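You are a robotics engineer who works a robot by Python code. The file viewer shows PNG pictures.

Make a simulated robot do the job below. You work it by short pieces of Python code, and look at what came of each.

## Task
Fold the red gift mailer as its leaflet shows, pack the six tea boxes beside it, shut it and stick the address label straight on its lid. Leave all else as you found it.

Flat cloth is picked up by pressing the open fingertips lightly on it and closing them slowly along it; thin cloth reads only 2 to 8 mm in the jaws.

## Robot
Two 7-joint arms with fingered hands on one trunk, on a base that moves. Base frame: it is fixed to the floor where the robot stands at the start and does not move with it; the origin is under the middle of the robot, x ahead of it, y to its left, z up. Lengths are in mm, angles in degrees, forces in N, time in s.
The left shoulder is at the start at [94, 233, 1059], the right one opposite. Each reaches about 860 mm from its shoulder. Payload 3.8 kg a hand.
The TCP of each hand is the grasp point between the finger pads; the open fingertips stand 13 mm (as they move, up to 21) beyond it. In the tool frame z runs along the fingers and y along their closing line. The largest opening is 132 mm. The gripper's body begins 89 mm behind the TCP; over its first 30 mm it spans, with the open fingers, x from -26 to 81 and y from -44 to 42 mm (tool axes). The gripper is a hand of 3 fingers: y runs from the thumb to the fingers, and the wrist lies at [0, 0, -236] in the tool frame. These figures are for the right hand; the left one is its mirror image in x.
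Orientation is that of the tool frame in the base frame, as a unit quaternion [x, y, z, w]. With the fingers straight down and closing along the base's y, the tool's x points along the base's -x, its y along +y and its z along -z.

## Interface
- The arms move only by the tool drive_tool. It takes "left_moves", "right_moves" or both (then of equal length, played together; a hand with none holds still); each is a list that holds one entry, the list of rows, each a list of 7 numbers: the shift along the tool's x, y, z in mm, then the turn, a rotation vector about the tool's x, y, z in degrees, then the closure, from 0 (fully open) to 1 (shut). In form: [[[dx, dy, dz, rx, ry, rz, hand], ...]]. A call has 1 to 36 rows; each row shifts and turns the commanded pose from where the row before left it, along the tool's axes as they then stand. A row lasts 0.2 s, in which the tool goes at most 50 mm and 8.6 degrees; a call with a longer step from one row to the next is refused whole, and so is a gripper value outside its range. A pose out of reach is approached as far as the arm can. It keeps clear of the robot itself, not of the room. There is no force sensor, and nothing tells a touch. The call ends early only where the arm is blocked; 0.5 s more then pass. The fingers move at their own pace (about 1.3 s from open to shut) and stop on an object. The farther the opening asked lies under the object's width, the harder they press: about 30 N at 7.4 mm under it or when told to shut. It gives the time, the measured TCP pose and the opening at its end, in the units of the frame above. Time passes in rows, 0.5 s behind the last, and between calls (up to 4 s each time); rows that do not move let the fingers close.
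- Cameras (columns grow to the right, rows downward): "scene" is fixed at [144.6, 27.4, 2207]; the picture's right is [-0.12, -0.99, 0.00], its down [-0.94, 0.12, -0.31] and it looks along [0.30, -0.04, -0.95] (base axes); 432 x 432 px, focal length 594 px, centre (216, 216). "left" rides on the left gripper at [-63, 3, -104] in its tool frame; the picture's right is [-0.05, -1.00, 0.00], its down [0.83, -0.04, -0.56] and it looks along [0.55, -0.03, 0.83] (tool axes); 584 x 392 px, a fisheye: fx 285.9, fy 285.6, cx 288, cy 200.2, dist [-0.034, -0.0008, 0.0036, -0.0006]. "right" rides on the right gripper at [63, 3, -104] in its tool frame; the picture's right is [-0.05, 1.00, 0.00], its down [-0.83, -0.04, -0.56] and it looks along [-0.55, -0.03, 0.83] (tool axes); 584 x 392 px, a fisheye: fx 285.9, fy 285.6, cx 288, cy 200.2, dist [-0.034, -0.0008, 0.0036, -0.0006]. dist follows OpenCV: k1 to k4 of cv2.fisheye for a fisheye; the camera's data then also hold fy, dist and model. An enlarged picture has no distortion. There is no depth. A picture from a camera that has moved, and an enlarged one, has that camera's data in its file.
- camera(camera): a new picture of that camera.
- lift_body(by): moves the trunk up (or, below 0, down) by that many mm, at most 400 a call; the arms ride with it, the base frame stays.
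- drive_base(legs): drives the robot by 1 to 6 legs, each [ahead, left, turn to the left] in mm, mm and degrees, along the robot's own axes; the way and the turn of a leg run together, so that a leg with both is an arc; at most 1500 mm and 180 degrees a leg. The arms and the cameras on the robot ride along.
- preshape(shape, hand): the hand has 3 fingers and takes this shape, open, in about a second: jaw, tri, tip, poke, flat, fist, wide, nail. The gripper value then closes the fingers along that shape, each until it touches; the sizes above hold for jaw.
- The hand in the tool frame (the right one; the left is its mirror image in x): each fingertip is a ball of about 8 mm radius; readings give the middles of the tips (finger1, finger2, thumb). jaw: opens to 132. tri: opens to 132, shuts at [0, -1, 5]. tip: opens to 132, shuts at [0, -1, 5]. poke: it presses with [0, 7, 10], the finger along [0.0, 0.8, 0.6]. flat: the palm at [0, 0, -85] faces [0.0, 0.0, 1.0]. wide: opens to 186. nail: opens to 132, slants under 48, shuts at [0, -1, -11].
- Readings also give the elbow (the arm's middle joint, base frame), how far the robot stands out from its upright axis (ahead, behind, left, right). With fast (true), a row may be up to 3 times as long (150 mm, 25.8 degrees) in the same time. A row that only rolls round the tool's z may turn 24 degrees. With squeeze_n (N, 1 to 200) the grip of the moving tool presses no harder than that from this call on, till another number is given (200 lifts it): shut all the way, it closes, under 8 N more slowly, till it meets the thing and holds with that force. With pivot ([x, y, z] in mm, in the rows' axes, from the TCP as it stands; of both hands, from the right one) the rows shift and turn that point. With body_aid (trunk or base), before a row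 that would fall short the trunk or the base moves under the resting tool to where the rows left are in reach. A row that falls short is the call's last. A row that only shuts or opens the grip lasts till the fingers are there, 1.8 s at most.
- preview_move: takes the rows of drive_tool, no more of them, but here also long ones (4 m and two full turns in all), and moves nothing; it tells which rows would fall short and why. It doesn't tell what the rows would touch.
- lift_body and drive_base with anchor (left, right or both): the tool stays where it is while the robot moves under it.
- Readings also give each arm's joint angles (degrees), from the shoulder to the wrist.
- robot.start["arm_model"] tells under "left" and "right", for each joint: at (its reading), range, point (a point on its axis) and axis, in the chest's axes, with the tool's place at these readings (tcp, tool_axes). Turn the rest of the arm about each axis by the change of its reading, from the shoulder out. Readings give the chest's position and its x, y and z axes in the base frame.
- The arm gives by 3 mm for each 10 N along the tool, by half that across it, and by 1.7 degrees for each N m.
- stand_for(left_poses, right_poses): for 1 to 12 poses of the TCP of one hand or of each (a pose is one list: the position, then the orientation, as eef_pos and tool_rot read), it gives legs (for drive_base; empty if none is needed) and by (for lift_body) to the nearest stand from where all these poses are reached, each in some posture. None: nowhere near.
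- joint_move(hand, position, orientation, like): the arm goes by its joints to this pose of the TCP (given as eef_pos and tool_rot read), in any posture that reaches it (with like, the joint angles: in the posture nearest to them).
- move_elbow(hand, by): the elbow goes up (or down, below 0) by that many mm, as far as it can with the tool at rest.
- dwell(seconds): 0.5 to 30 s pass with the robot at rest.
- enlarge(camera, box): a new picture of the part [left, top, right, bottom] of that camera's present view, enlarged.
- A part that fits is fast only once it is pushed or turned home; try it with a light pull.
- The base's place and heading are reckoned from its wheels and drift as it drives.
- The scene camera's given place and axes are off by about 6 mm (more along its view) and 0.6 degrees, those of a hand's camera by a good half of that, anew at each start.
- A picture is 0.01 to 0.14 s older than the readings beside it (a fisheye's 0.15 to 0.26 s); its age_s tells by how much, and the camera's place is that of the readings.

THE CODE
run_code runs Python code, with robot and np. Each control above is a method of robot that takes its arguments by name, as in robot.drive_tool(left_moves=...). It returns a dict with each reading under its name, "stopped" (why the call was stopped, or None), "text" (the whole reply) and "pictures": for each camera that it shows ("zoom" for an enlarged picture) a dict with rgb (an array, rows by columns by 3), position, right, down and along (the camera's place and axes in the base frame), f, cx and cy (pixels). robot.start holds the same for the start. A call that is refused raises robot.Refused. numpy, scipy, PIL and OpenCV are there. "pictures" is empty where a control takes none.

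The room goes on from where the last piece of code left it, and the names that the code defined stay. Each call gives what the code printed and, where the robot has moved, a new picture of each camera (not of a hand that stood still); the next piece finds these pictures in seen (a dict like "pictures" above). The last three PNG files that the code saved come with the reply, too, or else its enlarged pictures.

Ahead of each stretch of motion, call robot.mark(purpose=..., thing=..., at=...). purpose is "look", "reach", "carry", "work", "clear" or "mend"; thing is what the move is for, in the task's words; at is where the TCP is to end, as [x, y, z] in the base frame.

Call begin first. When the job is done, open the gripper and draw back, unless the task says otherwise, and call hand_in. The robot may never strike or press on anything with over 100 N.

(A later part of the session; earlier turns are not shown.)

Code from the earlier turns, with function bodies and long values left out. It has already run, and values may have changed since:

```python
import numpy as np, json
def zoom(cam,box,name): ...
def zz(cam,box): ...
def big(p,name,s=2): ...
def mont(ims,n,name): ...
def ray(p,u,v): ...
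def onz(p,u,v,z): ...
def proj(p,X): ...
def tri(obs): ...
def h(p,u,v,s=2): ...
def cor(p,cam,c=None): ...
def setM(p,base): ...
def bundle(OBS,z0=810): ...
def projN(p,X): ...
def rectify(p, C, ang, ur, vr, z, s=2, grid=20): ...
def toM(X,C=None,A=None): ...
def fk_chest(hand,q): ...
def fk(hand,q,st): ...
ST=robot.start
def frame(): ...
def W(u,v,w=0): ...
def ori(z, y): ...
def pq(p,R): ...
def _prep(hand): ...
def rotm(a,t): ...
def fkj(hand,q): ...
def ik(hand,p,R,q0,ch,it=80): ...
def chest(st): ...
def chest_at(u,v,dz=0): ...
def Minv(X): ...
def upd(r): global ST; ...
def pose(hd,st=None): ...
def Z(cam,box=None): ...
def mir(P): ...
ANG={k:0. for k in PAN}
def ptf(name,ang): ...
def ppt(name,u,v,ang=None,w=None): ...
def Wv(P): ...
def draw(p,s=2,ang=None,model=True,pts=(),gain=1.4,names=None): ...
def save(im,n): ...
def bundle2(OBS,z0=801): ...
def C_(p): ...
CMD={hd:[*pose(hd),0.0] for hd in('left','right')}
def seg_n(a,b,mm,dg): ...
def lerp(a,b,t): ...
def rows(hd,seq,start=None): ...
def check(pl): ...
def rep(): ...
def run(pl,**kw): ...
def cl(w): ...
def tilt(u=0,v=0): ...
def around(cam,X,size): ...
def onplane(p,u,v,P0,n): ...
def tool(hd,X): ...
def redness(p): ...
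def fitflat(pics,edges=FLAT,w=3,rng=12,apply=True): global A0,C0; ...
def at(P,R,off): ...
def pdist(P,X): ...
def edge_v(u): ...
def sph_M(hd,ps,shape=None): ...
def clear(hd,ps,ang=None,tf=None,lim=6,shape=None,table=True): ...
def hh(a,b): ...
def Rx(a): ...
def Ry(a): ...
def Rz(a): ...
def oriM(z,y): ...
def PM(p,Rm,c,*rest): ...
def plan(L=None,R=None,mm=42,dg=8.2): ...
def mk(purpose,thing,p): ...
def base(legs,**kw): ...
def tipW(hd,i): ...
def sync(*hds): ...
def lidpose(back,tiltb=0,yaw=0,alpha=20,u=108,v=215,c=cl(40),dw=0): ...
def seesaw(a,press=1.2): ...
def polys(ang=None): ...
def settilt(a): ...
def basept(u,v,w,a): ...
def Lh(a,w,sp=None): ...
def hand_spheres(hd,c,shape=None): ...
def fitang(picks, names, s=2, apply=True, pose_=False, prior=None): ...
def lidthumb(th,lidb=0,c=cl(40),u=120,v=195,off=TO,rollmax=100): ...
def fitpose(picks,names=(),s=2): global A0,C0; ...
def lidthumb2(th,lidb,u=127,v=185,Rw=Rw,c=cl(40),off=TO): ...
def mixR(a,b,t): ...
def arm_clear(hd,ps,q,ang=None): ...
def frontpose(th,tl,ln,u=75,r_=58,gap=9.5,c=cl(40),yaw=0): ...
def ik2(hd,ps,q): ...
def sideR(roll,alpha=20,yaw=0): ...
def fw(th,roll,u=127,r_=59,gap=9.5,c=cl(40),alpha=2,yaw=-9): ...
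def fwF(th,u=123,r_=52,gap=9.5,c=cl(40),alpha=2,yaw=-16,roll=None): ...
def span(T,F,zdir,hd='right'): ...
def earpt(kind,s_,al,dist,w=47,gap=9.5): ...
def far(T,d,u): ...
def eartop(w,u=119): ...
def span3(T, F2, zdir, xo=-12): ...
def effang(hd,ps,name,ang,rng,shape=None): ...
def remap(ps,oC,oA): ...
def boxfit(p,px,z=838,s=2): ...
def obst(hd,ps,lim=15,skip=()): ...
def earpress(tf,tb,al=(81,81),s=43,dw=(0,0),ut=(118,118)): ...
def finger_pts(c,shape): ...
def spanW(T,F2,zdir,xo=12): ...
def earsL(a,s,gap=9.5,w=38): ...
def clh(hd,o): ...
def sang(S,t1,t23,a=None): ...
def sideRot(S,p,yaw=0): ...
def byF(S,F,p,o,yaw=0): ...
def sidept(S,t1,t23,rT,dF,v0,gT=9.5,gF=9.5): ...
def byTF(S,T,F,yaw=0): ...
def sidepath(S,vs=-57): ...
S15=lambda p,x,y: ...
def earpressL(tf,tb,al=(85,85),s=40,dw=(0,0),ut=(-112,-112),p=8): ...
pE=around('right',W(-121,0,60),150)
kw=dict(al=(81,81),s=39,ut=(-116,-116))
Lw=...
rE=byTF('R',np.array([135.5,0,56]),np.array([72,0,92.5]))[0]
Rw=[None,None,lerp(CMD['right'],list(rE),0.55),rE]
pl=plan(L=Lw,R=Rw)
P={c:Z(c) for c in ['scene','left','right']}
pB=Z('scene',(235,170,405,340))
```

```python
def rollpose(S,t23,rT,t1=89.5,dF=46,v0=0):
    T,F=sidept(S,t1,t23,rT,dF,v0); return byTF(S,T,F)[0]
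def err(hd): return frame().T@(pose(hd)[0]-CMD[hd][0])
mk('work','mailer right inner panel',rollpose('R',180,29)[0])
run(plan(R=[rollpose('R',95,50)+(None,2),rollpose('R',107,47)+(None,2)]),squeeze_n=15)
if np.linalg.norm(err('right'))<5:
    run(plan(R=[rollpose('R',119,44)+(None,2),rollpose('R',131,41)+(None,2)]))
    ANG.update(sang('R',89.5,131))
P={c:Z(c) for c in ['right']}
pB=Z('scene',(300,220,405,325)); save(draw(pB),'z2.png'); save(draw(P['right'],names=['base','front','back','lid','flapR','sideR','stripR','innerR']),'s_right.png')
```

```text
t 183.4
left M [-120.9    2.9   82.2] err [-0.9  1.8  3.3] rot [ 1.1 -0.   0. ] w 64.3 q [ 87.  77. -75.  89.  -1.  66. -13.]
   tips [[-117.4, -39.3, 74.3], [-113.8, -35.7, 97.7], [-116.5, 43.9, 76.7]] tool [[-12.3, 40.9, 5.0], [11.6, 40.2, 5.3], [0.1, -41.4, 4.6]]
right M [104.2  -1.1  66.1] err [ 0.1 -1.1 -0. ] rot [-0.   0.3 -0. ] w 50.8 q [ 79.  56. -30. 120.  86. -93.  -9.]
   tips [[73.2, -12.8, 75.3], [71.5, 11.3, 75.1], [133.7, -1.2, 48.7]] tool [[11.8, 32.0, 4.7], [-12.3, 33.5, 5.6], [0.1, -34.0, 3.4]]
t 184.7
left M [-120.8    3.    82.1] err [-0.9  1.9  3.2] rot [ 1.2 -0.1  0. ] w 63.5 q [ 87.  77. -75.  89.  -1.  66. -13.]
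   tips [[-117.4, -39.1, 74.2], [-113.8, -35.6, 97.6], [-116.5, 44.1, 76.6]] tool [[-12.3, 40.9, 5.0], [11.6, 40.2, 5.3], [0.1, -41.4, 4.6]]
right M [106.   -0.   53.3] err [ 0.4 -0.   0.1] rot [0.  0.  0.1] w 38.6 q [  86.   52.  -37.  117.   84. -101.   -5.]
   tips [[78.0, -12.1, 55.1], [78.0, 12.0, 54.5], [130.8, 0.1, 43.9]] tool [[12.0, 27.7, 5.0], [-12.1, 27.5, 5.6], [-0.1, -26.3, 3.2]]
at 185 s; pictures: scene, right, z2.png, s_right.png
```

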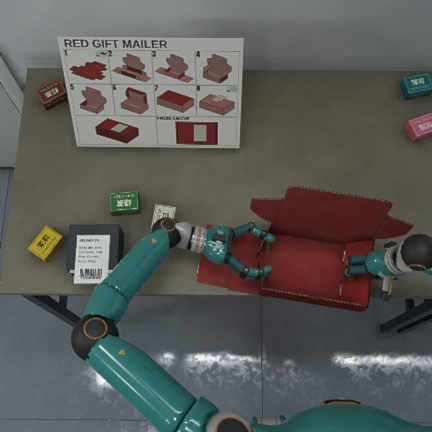

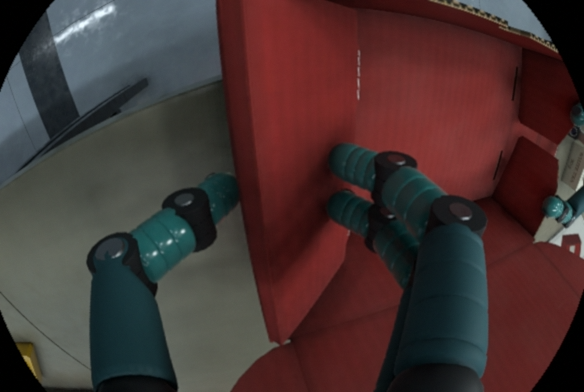

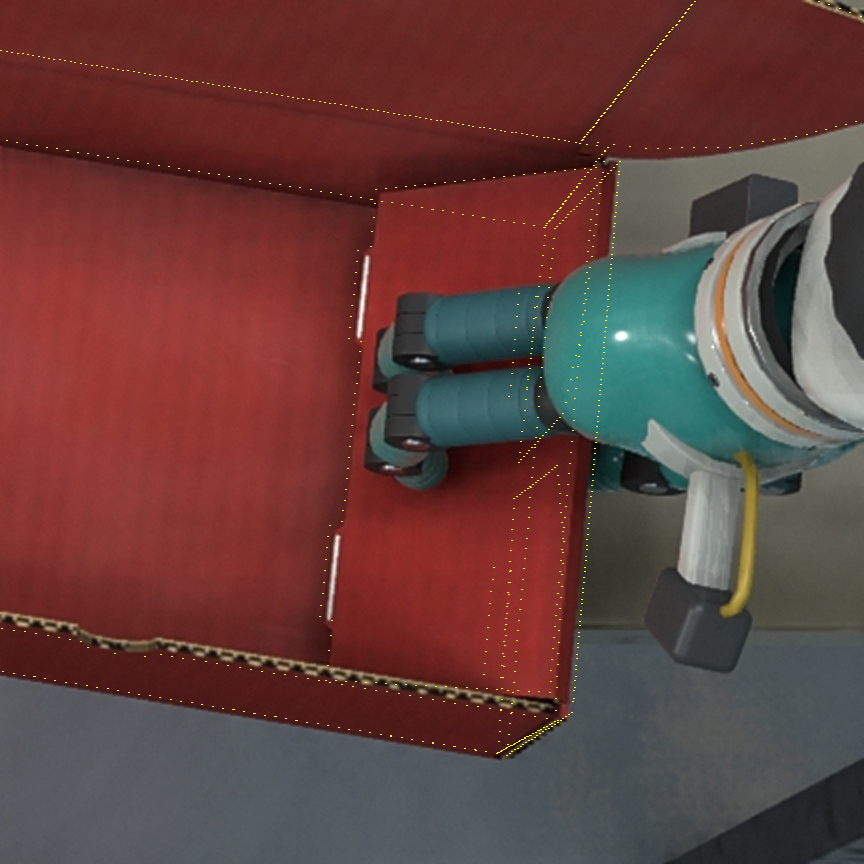

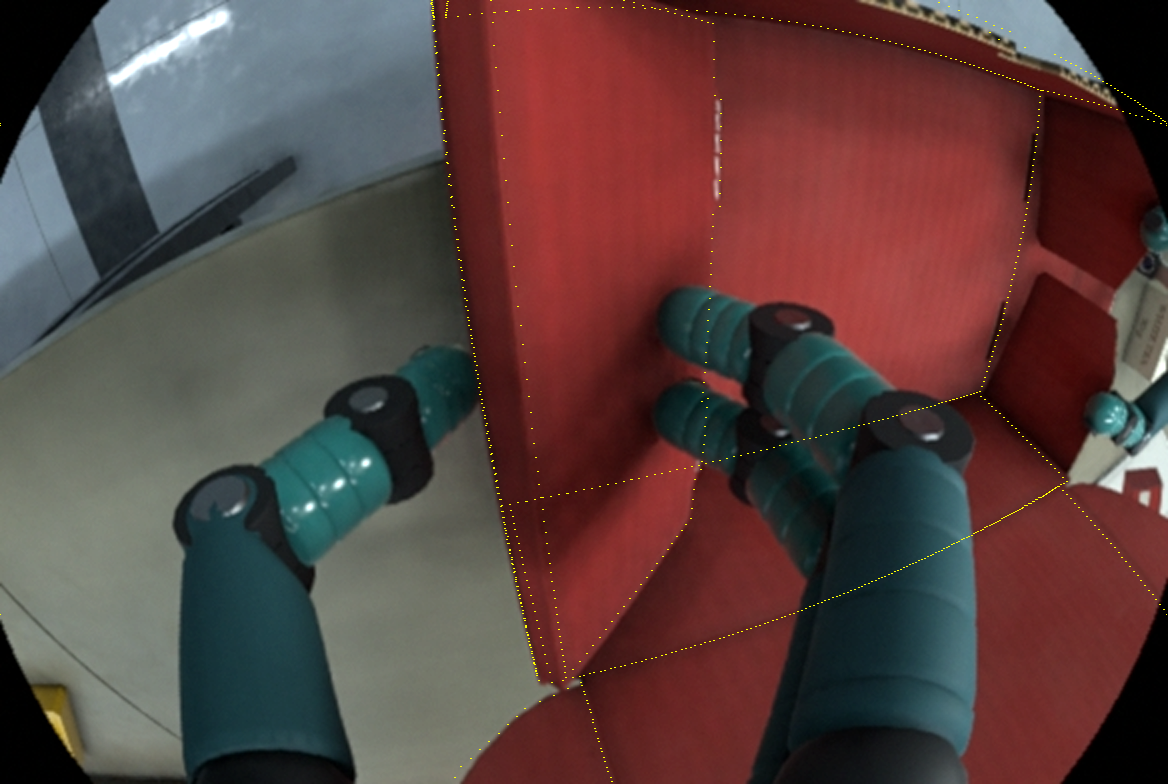

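```python
seq=[rollpose('R',143,37,90)+(None,2),rollpose('R',155,32,90)+(None,2),rollpose('R',167,29,90)+(None,2),rollpose('R',180,27,90)+(None,3)]
pl=plan(R=seq); check(pl)
run(pl,squeeze_n=25)
upd(robot.dwell(seconds=1.0)); rep()
ANG.update(sang('R',90,180))
P={c:Z(c) for c in ['right']}
pB=Z('scene',(300,220,405,325)); save(draw(pB,model=False),'z2.png'); save(draw(P['right'],names=['base','front','back','lid','flapR','sideR','stripR','innerR','slotRF','slotRB']),'s_right.png')
pC=around('right',W(117,-42,3),90); save(draw(pC,s=1.5,model=False,gain=2.0),'z3.png')
```

```text
right 9 rows; ik err 0.0 margin 23 q [117.  62. -81. 115.  96. -80.  -2.] elbow [425. -42. 301.]
every row is in reach
right fingertips at the last pose, as now bent (base frame): [[402.0, -334.0, 830.0], [425.0, -341.0, 830.0], [399.0, -387.0, 829.0]]
t 187.1
left M [-121.1    2.8   81.9] err [-1.1  1.8  3. ] rot [ 1.1 -0.1  0.1] w 64.0 q [ 87.  77. -75.  89.  -1.  66. -13.]
   tips [[-117.6, -39.3, 74.1], [-114.0, -35.7, 97.5], [-116.8, 43.9, 76.3]] tool [[-12.3, 40.9, 5.0], [11.6, 40.2, 5.3], [0.1, -41.4, 4.6]]
right M [120.3  -0.7  33.9] err [ 0.5 -0.7  1. ] rot [ 0.1  0.4 -0. ] w 17.1 q [  96.   54.  -52.  114.   86. -101.   -2.]
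   tips [[106.6, -11.8, 32.0], [106.9, 11.3, 32.1], [130.6, -1.1, 31.5]] tool [[11.1, 13.6, 2.6], [-12.0, 13.3, 2.6], [0.4, -10.4, 1.8]]
left M [-120.9    3.    81.9] err [-1.   1.9  3. ] rot [ 1.2 -0.1  0.1] w 63.4 q [ 87.  77. -75.  89.  -1.  66. -13.]
   tips [[-117.4, -39.2, 74.0], [-113.8, -35.6, 97.4], [-116.6, 44.0, 76.4]] tool [[-12.3, 40.9, 5.0], [11.6, 40.2, 5.3], [0.1, -41.4, 4.6]]
right M [120.4  -0.5  34.2] err [ 0.7 -0.5  1.3] rot [ 0.1  0.4 -0. ] w 12.6 q [  96.   54.  -52.  114.   86. -101.   -2.]
   tips [[108.1, -11.2, 30.6], [108.0, 11.0, 31.2], [128.4, -0.4, 31.9]] tool [[10.7, 12.1, 4.2], [-11.5, 12.3, 3.7], [-0.1, -8.1, 1.9]]
at 188 s; pictures: scene, right, z2.png, s_right.png, z3.png
```

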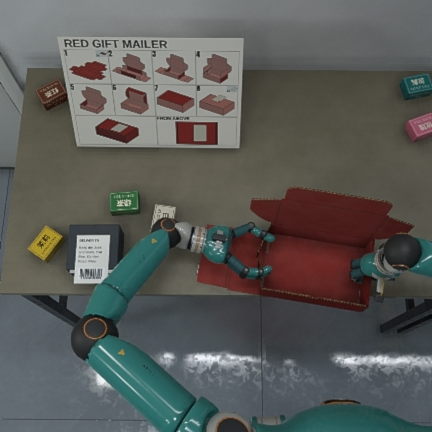

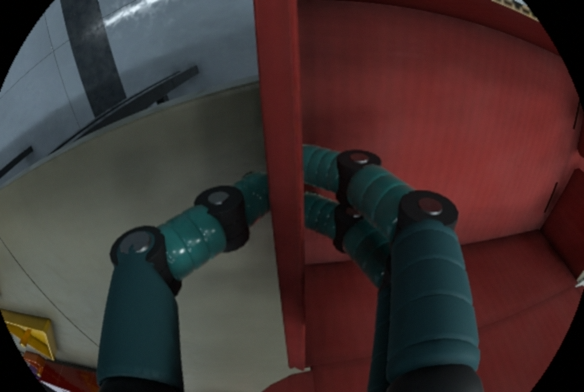

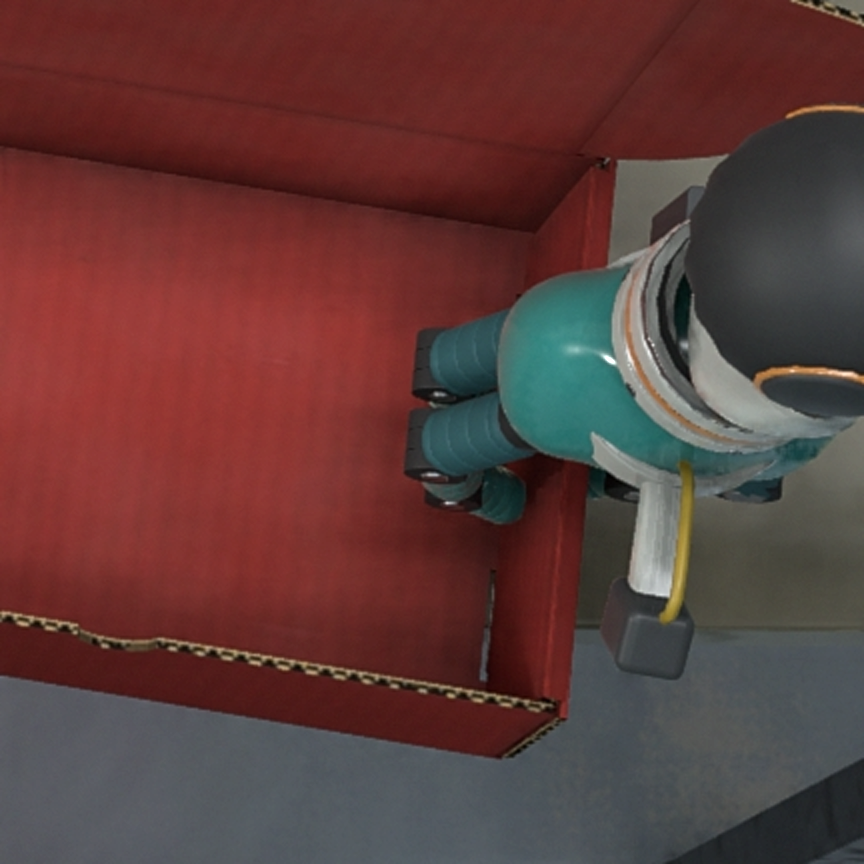

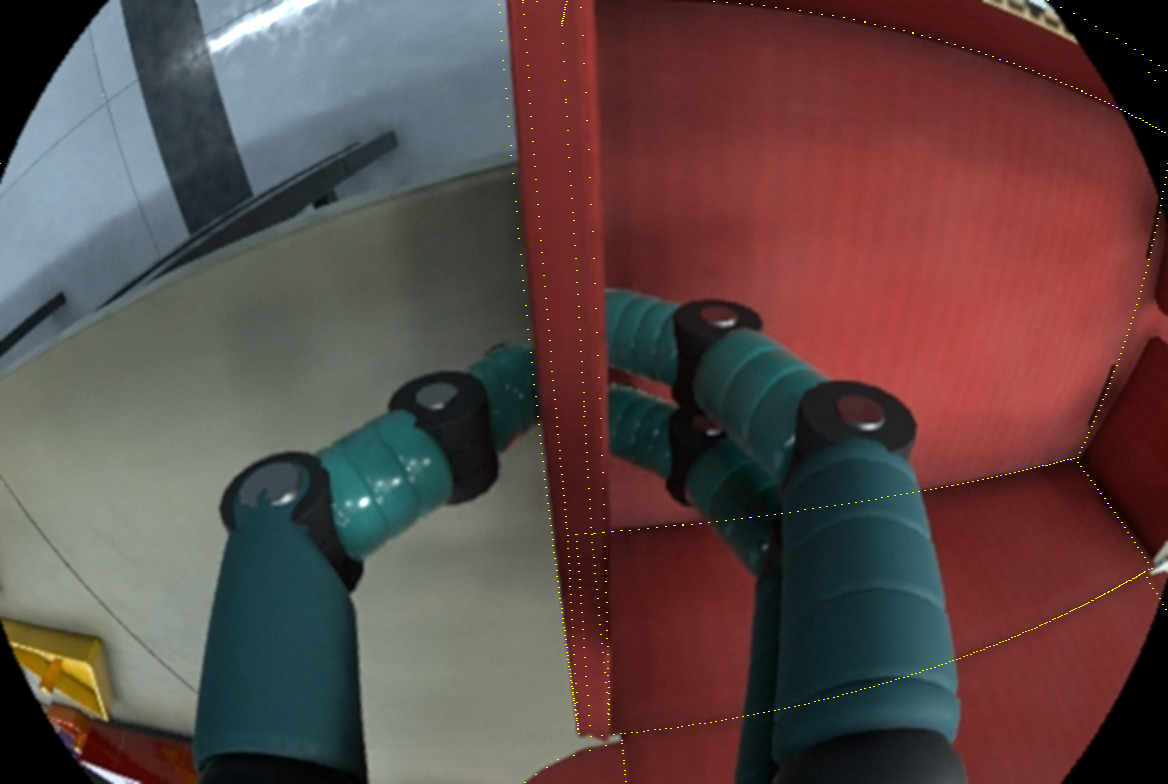

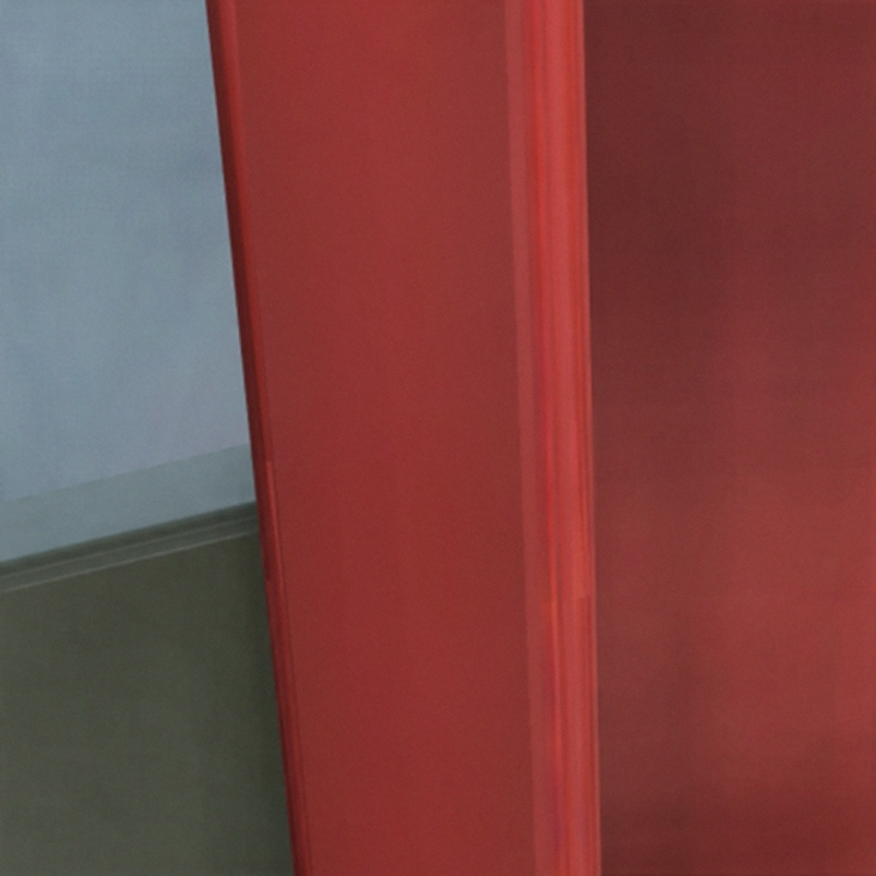

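```python
pB=around('scene',W(117,-42,15),30); save(draw(pB,model=False,gain=2.0),'z2.png')
pA=around('left',W(117,0,30),70); save(draw(pA,s=1.5,gain=2.2,names=['base','sideR','stripR','innerR']),'z.png')
```

```text
at 188 s; pictures: z2.png, z.png
```

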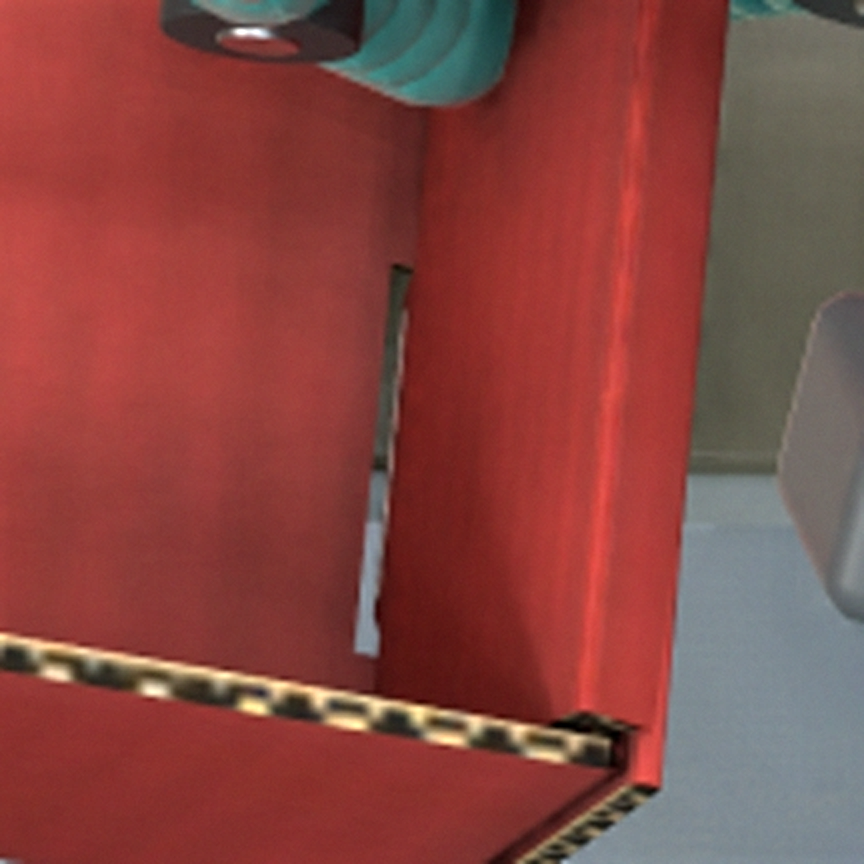

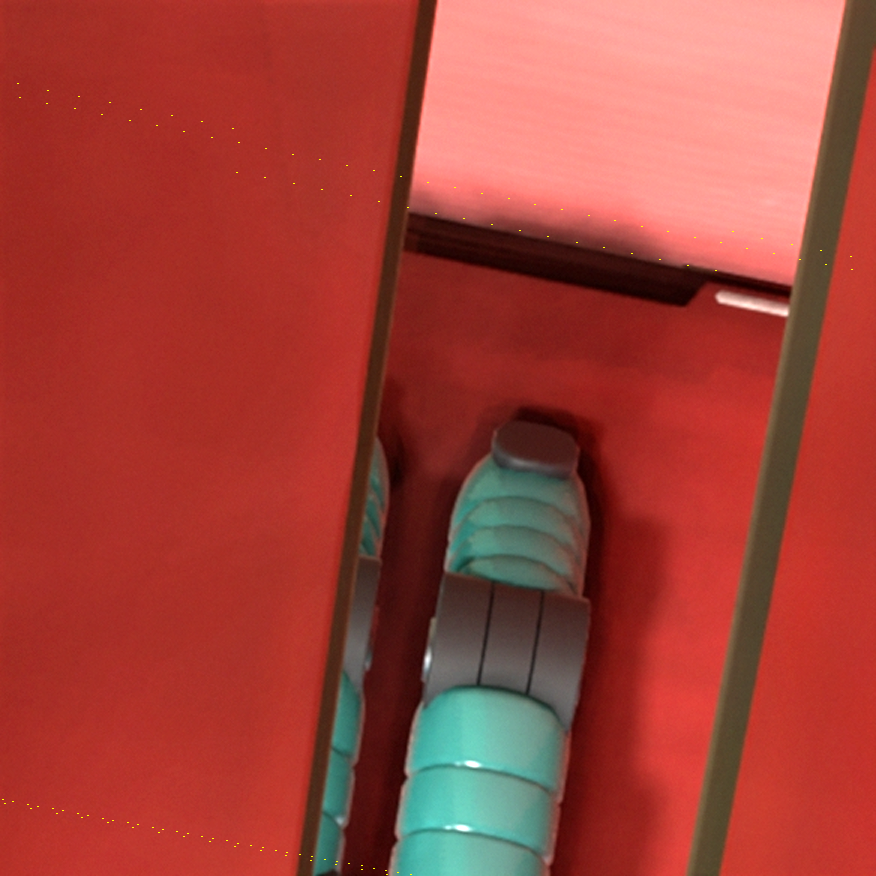

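```python
pC=Z('right',(272,340,322,390)); save(draw(pC,s=1.5,gain=2.2,model=False),'z3.png')
pB=around('scene',W(119,72,76),30); save(draw(pB,model=False,gain=2.0),'z2.png')
pA=around('left',W(117,0,70),70); save(draw(pA,s=1.5,gain=2.2,names=['base','sideR','stripR','innerR']),'z.png')
```

```text
at 188 s; pictures: z3.png, z2.png, z.png
```

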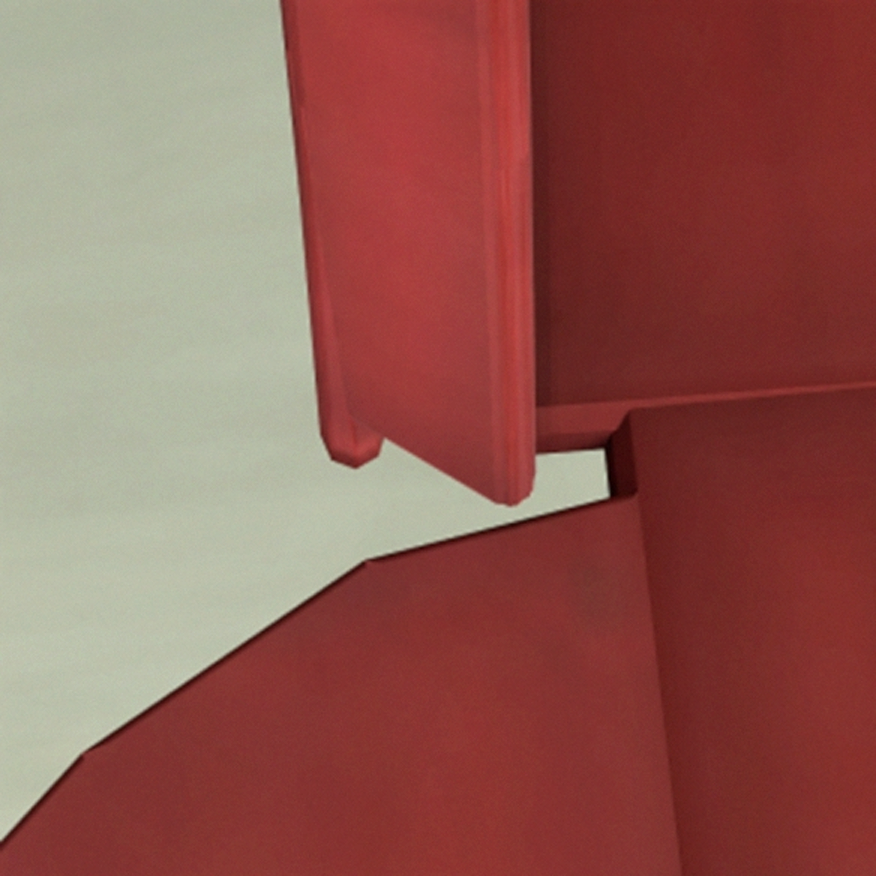

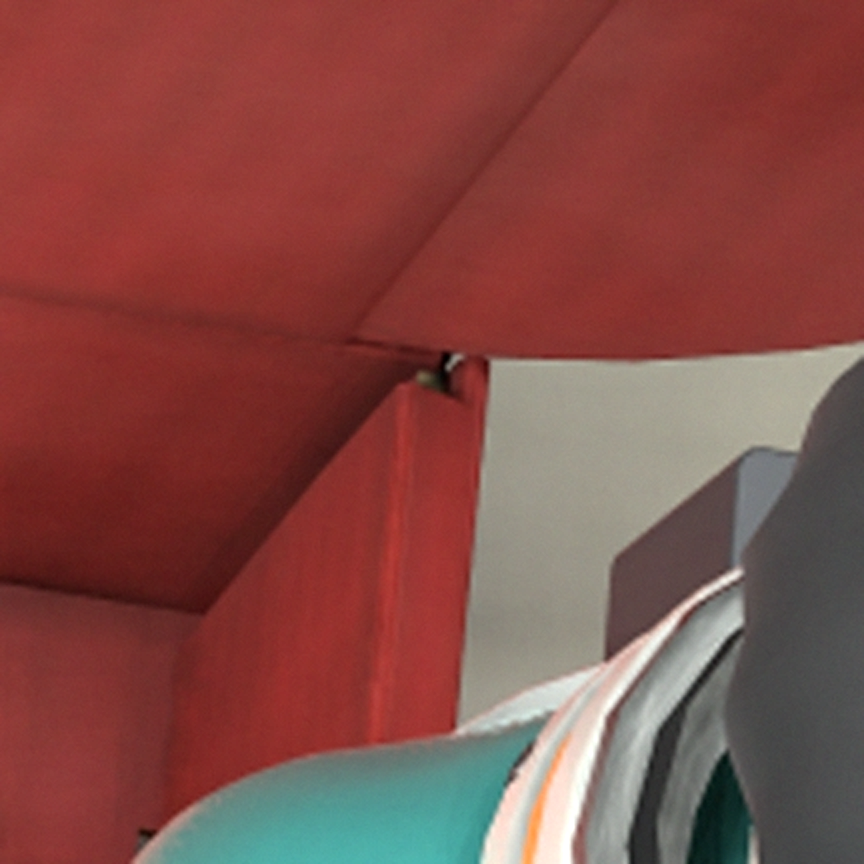

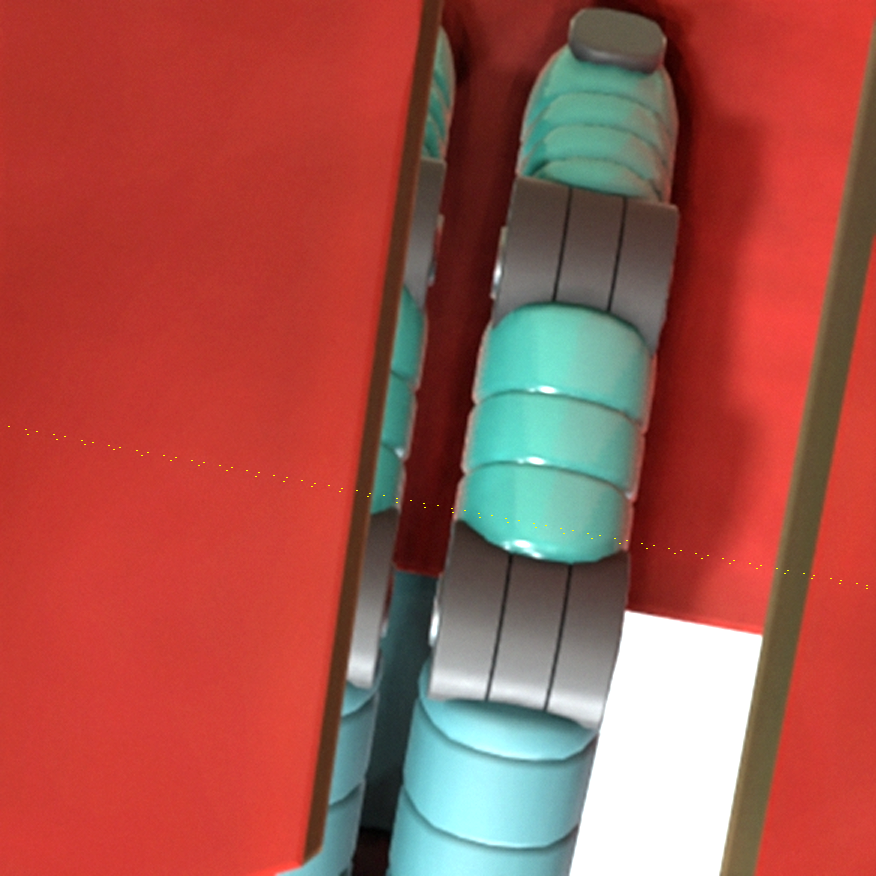

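```python
mk('work','mailer right tabs',CMD['right'][0]+[0,0,-11])
run(plan(R=[(None,None,1.0),(CMD['right'][0]+[0,0,-11],None,1.0,3)]),squeeze_n=40)
pA=around('left',W(117,0,30),70); save(draw(pA,s=1.5,gain=2.2,model=False),'z.png')
pC=Z('right',(272,340,322,390)); save(draw(pC,s=1.5,gain=2.2,model=False),'z3.png')
pB=around('scene',W(117,-42,15),30); save(draw(pB,model=False,gain=2.0),'z2.png')
```

```text
t 189.8
left M [-120.8    2.4   82. ] err [-0.9  1.3  3.1] rot [ 1.1 -0.1  0.1] w 64.7 q [ 87.  77. -75.  89.  -1.  66. -13.]
   tips [[-117.3, -37.8, 74.1], [-113.7, -36.2, 97.6], [-116.7, 44.0, 76.4]] tool [[-12.1, 38.9, 5.0], [11.6, 40.2, 5.3], [0.1, -42.0, 4.4]]
right M [119.7  -0.3  33.8] err [-0.1 -0.3 11.9] rot [ 0.2  0.4 -0. ] w 12.3 q [  95.   54.  -52.  114.   86. -101.   -2.]
   tips [[108.7, -12.8, 31.0], [108.1, 11.5, 31.1], [127.5, -0.2, 32.1]] tool [[12.5, 10.8, 3.3], [-11.8, 11.4, 3.4], [-0.1, -7.9, 1.3]]
at 190 s; pictures: scene, z.png, z3.png, z2.png
```

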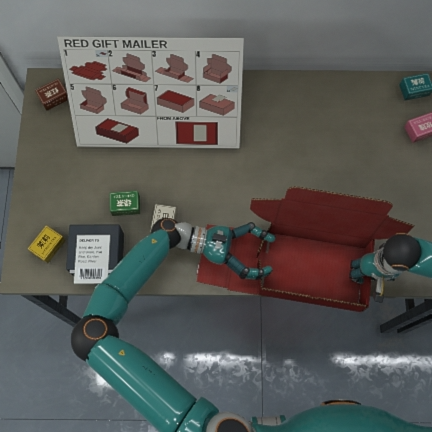

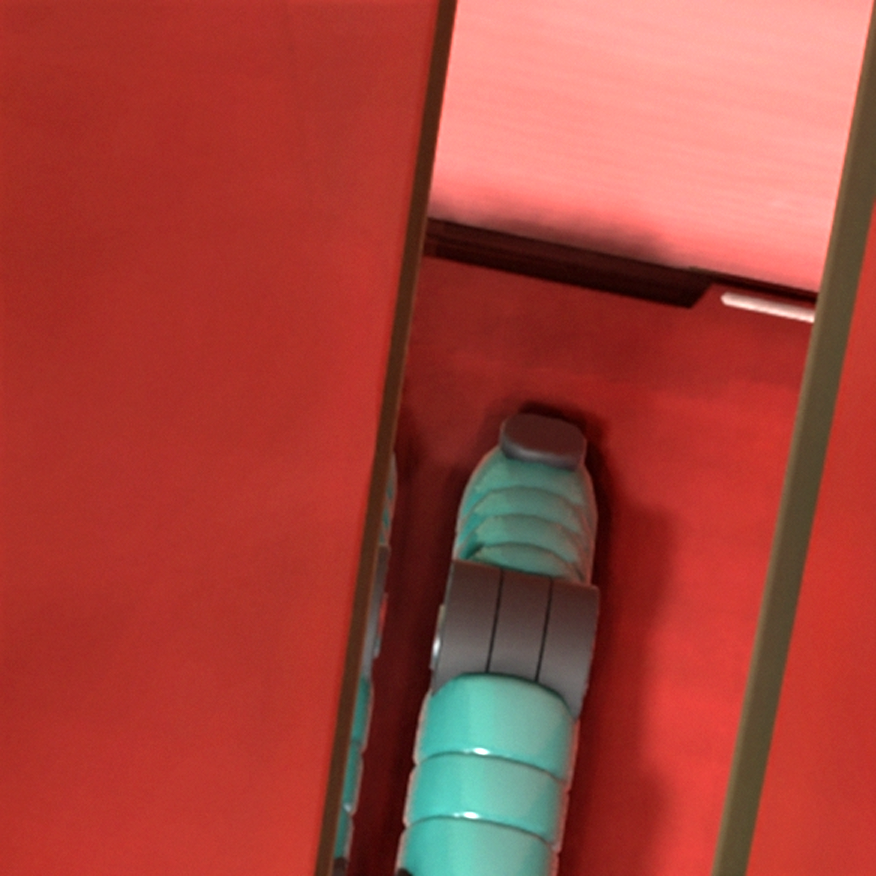

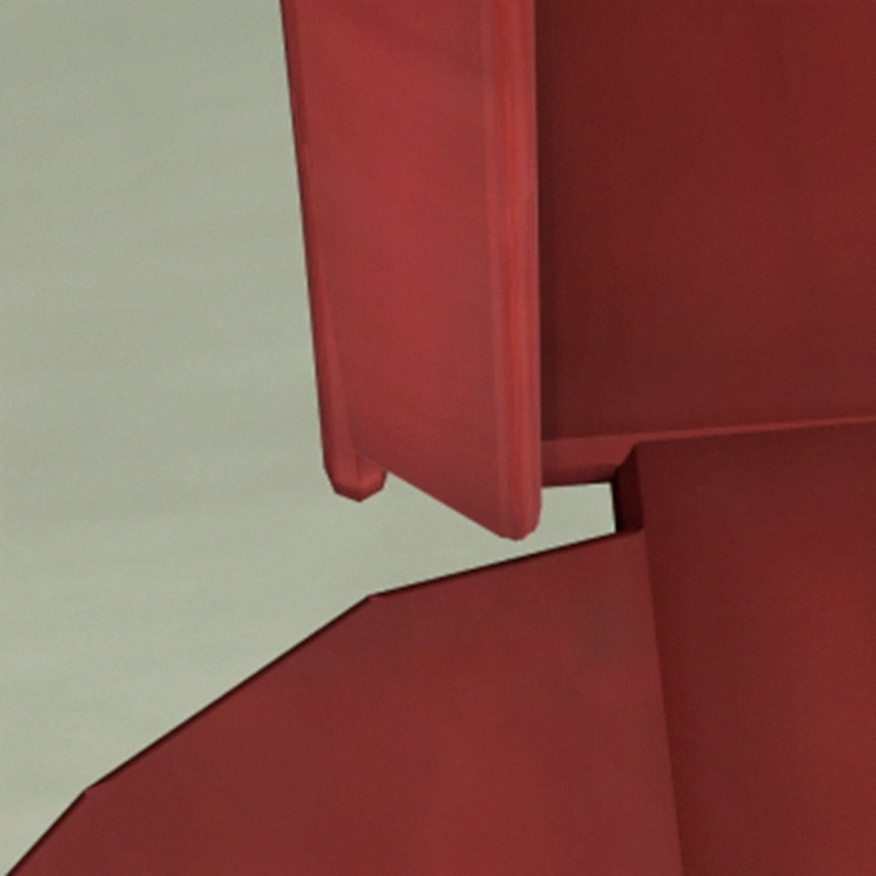

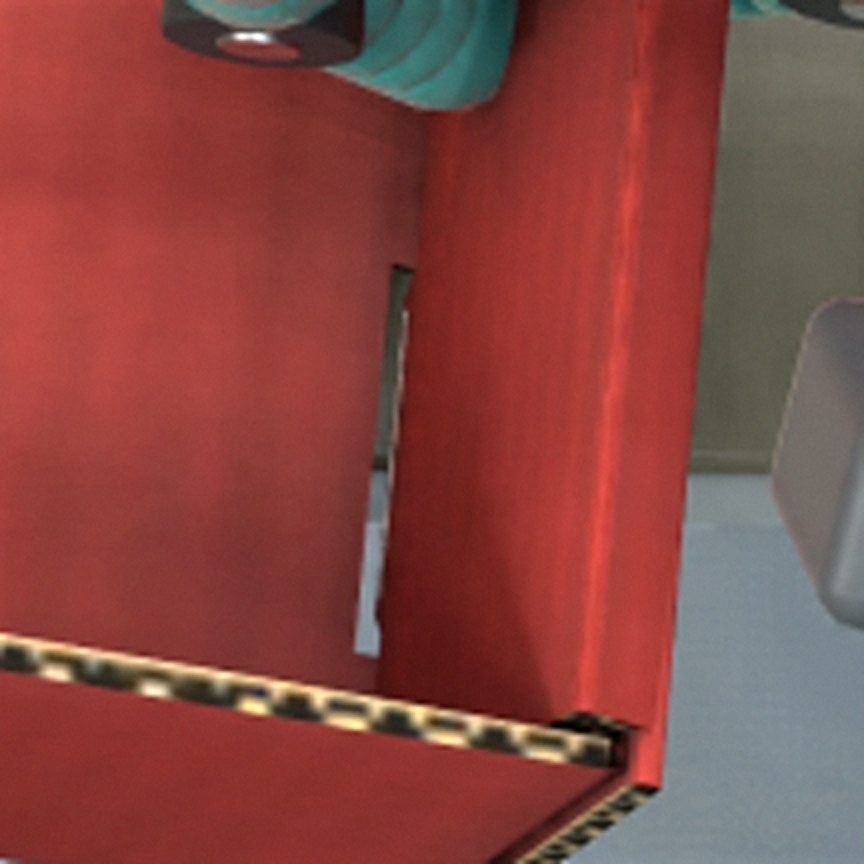

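```python
run(plan(R=[(CMD['right'][0]+[0,0,4],None,cl(9)),(None,None,cl(13),None,2),(None,None,cl(18),None,2),(None,None,cl(26),None,2)]))
upd(robot.dwell(seconds=0.5)); rep()
pA=around('left',W(117,0,30),70); save(draw(pA,s=1.5,gain=2.2,model=False),'z.png')
pC=Z('right'); save(draw(pC,gain=2.0,model=False),'z3.png')
pB=around('scene',W(117,-42,15),30); save(draw(pB,model=False,gain=2.0),'z2.png')
```

```text
t 192.1
left M [-120.8    3.3   82.1] err [-0.9  2.3  3.2] rot [ 1.1 -0.1  0.1] w 63.7 q [ 87.  77. -75.  89.  -1.  66. -13.]
   tips [[-117.3, -37.7, 74.2], [-113.7, -35.2, 97.7], [-117.3, 43.9, 76.7]] tool [[-12.3, 39.8, 5.0], [11.6, 40.2, 5.3], [0.1, -40.9, 3.8]]
right M [121.    0.7  27. ] err [1.3 0.7 1.1] rot [-0.2  0.1 -0. ] w 29.2 q [  95.   54.  -52.  114.   85. -100.   -2.]
   tips [[97.8, -11.1, 23.0], [98.2, 13.4, 22.9], [141.8, 0.5, 21.7]] tool [[11.8, 23.0, 5.2], [-12.7, 22.6, 5.2], [0.2, -21.0, 4.3]]
left M [-120.9    3.3   82.1] err [-0.9  2.2  3.2] rot [ 1.1 -0.1  0.1] w 63.7 q [ 87.  77. -75.  89.  -1.  66. -13.]
   tips [[-117.4, -37.8, 74.2], [-113.8, -35.3, 97.7], [-117.4, 43.9, 76.7]] tool [[-12.3, 39.8, 5.0], [11.6, 40.2, 5.3], [0.1, -40.9, 3.8]]
right M [121.    0.7  26.9] err [1.3 0.7 1. ] rot [-0.2  0.1 -0. ] w 27.7 q [  95.   54.  -52.  114.   85. -100.   -2.]
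   tips [[96.3, -10.4, 22.8], [97.9, 13.1, 22.4], [142.2, 1.3, 21.4]] tool [[11.1, 24.5, 5.4], [-12.4, 22.9, 5.6], [-0.6, -21.4, 4.4]]
at 193 s; pictures: scene, right, z.png, z3.png, z2.png
```

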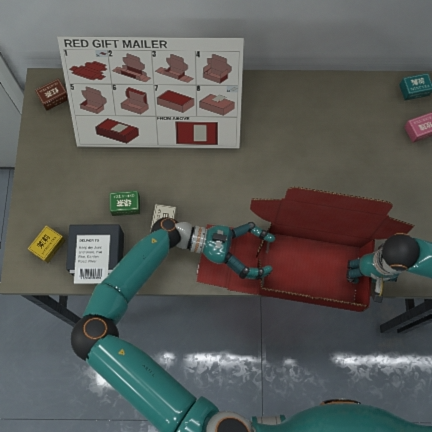

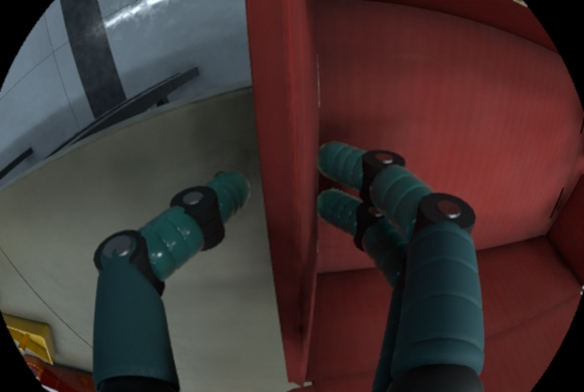

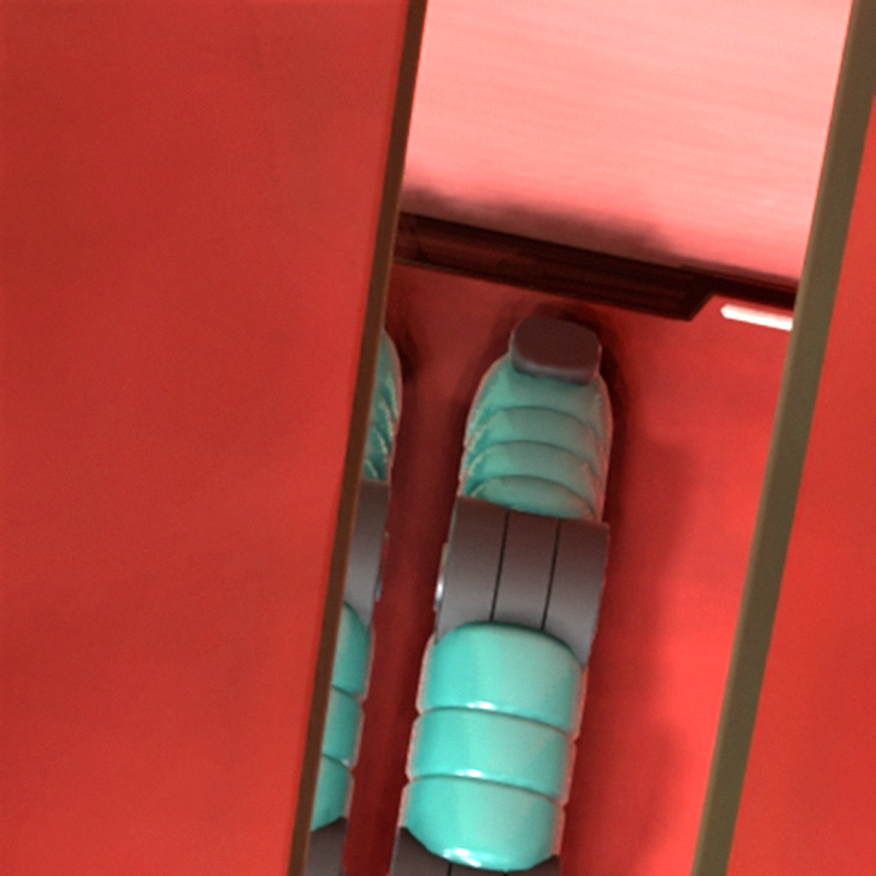

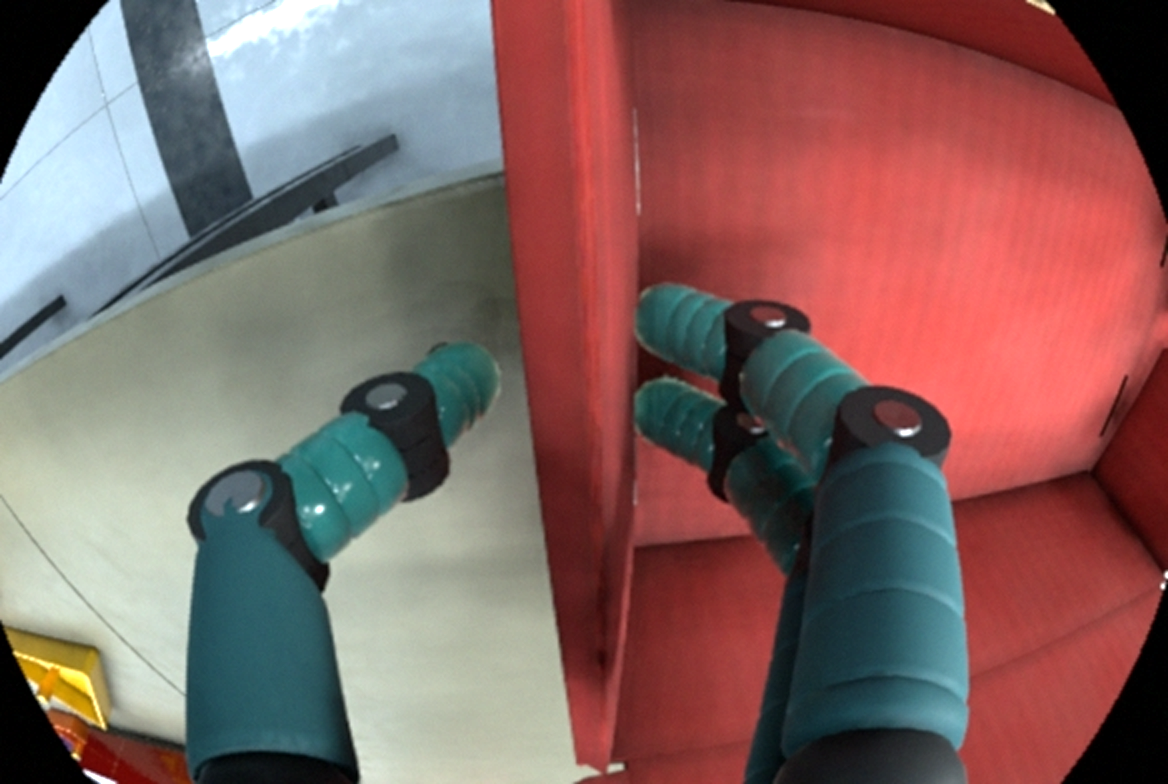

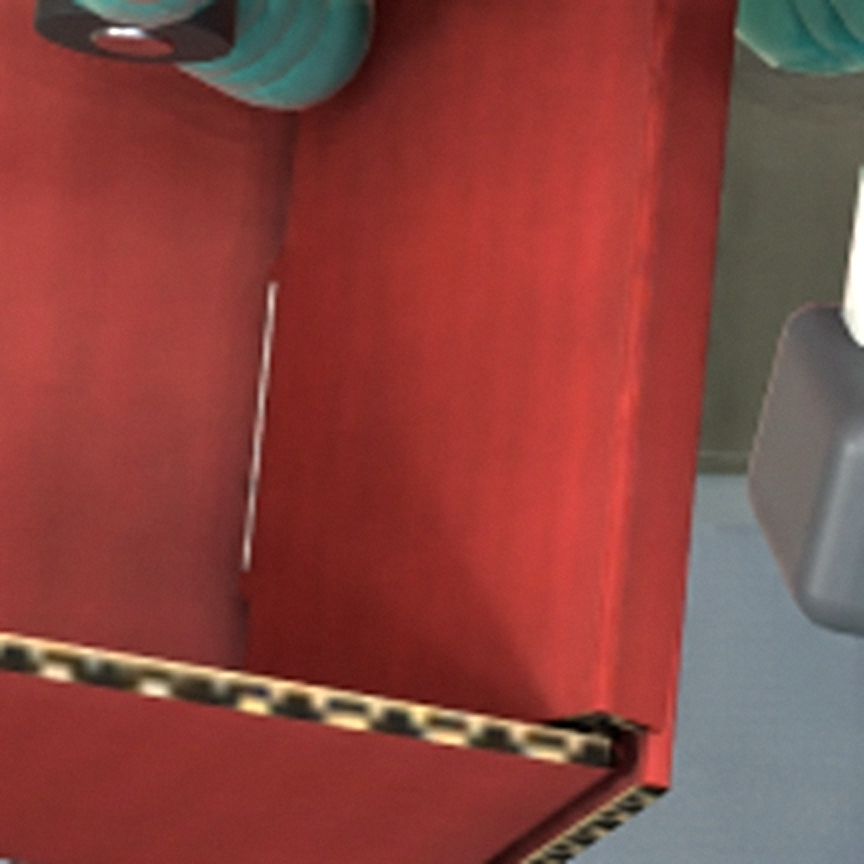

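```python
ANG.update(sideR=89.5,stripR=55,innerR=114,front=89.5,back=88,earFR=90,earBR=90)
def palm(S,t,w,o,v0=20,u=119.5):
    hd='right' if S=='R' else 'left'; sg=1 if S=='R' else -1
    return (W(sg*u,v0,w),frame()@Rx(t)@sideRot(S,90),clh(hd,o))
q=ST['right_joint angles']
for t,w,o in [(15,32,52),(32,40,52),(48,46,45),(48,46,11),(48,34,11),(48,29,11),(45,29,11)]:
    ps=palm('R',t,w,o); q,e,m,ac=arm_clear('right',ps,q)
    print(t,w,(frame().T@ps[1])[:,2].round(2),{k:v for k,v in clear('right',ps,lim=9).items() if 'tip' not in k or k.startswith('base')},e,m,q.round(0))
check(plan(R=[palm('R',48,46,45),palm('R',55,18,11)]))
```

```text
15 32 [-0.    0.26 -0.97] {} 0.0 22 [111.  59. -74. 122.  78. -89.   7.]
32 40 [-0.    0.53 -0.85] {'stripR/cam': 8.5, 'innerR/cam': 8.5} 0.0 11 [121.  58. -88. 133.  62. -89.  24.]
48 46 [-0.    0.74 -0.67] {'front/cam': 7.0, 'earFR/cam': 8.4, 'sideR/cam': 8.5, 'stripR/cam': 7.8, 'innerR/cam': 7.8} 0.0 4 [ 129.   51. -103.  140.   46.  -95.   41.]
48 46 [-0.    0.74 -0.67] {'front/cam': 7.0, 'earFR/cam': 8.4, 'earBR/thl0': 6.3, 'sideR/thl0': 2.9, 'sideR/cam': 8.5, 'stripR/cam': 7.8, 'innerR/f1l0': -2.6, 'innerR/f2l0': 1.0, 'innerR/cam': 7.8} 0.0 4 [ 131.   50. -106.  140.   46.  -94.   43.]
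48 34 [-0.    0.74 -0.67] {'front/cam': 1.3, 'earFR/cam': 2.5, 'earBR/thl0': 6.3, 'sideR/thl0': 3.0, 'sideR/palm': 5.3, 'sideR/cam': 3.7, 'stripR/palm': 0.3, 'stripR/cam': 6.2, 'innerR/f1l0': -5.0, 'innerR/f2l0': -1.4, 'innerR/palm': 0.3, 'innerR/cam': 6.0} 0.0 5 [ 130.   49. -107.  139.   45.  -93.   44.]
48 29 [-0.    0.74 -0.67] {'base/f1tip': 5.9, 'base/f1l0': 8.5, 'front/palm': 5.1, 'front/cam': 1.2, 'earFR/palm': 4.3, 'earFR/cam': 1.7, 'earBR/thl0': 6.3, 'sideR/thl0': 3.0, 'sideR/palm': 0.4, 'sideR/cam': 3.6, 'stripR/palm': -4.7, 'stripR/cam': 7.4, 'innerR/f1l0': -6.0, 'innerR/f2l0': -2.4, 'innerR/palm': -4.7, 'innerR/cam': 6.2} 0.0 5 [ 130.   49. -108.  139.   44.  -93.   45.]
45 29 [-0.    0.71 -0.71] {'base/f1tip': 6.1, 'base/f1l0': 8.9, 'front/cam': -0.9, 'earFR/palm': 8.8, 'earFR/cam': 0.7, 'earBR/thl0': 6.3, 'sideR/thl0': 3.0, 'sideR/palm': 4.6, 'sideR/cam': 1.8, 'stripR/palm': -0.4, 'stripR/cam': 3.7, 'innerR/f1l0': -5.9, 'innerR/f2l0': -2.5, 'innerR/palm': -0.4, 'innerR/cam': 3.6} 0.0 6 [ 129.   51. -106.  138.   47.  -91.   42.]
right 7 rows; ik err 0.0 margin 4 q [ 127.   43. -113.  139.   35. -101.   51.] elbow [320. -22. 315.]
every row is in reach
right fingertips at the last pose, as now bent (base frame): [[429.0, -347.0, 806.0], [442.0, -351.0, 826.0], [423.0, -391.0, 816.0]]
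at 193 s; pictures: scene
```

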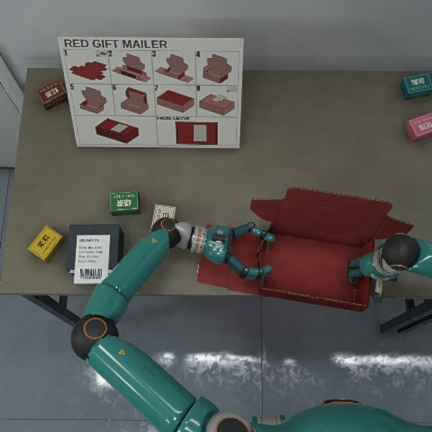

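```python
seq=[palm('R',6,29,44,2),palm('R',26,38,48,4),palm('R',46,46,40,12),palm('R',46,45,12,12)+(None,4),palm('R',47,36,10,12)+(None,2),palm('R',48,28,10,12)+(None,2)]
for ps in seq: print({k:v for k,v in clear('right',ps,lim=9).items() if 'cam' in k or 'palm' in k})
mk('work','mailer right tabs',seq[-1][0])
run(plan(R=seq),squeeze_n=9)
pA=around('left',W(117,0,45),110); save(draw(pA,s=1.5,gain=2.2,model=False),'z.png')
pB=around('scene',W(117,-42,35),60); save(draw(pB,model=False,gain=2.0),'z2.png')
```

```text
{}
{}
{}
{}
{'sideR/palm': 8.7, 'stripR/palm': 3.8, 'innerR/palm': 3.8}
{'front/palm': 0.9, 'earFR/palm': 2.9, 'sideR/palm': -0.6, 'stripR/palm': -5.7, 'innerR/palm': -5.7}
t 198.0
left M [-120.7    3.3   81.8] err [-0.8  2.3  2.9] rot [ 1.  -0.   0.1] w 64.2 q [ 87.  77. -75.  88.  -1.  66. -13.]
   tips [[-117.2, -37.7, 73.9], [-113.6, -35.2, 97.4], [-116.0, 43.8, 75.7]] tool [[-12.3, 39.8, 5.0], [11.6, 40.2, 5.3], [-0.4, -40.9, 5.1]]
right M [121.   10.5  29.8] err [ 1.5 -1.5  1.8] rot [ 0.1 -0.  -0.2] w 14.6 q [ 111.   50.  -89.  140.   38. -107.   33.]
   tips [[107.3, 5.1, 17.8], [107.5, 21.7, 36.6], [131.5, 12.0, 28.8]] tool [[12.5, 13.7, 4.0], [-12.5, 13.5, 3.8], [-0.3, -10.5, 1.9]]
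at 198 s; pictures: scene, right, z.png, z2.png
```

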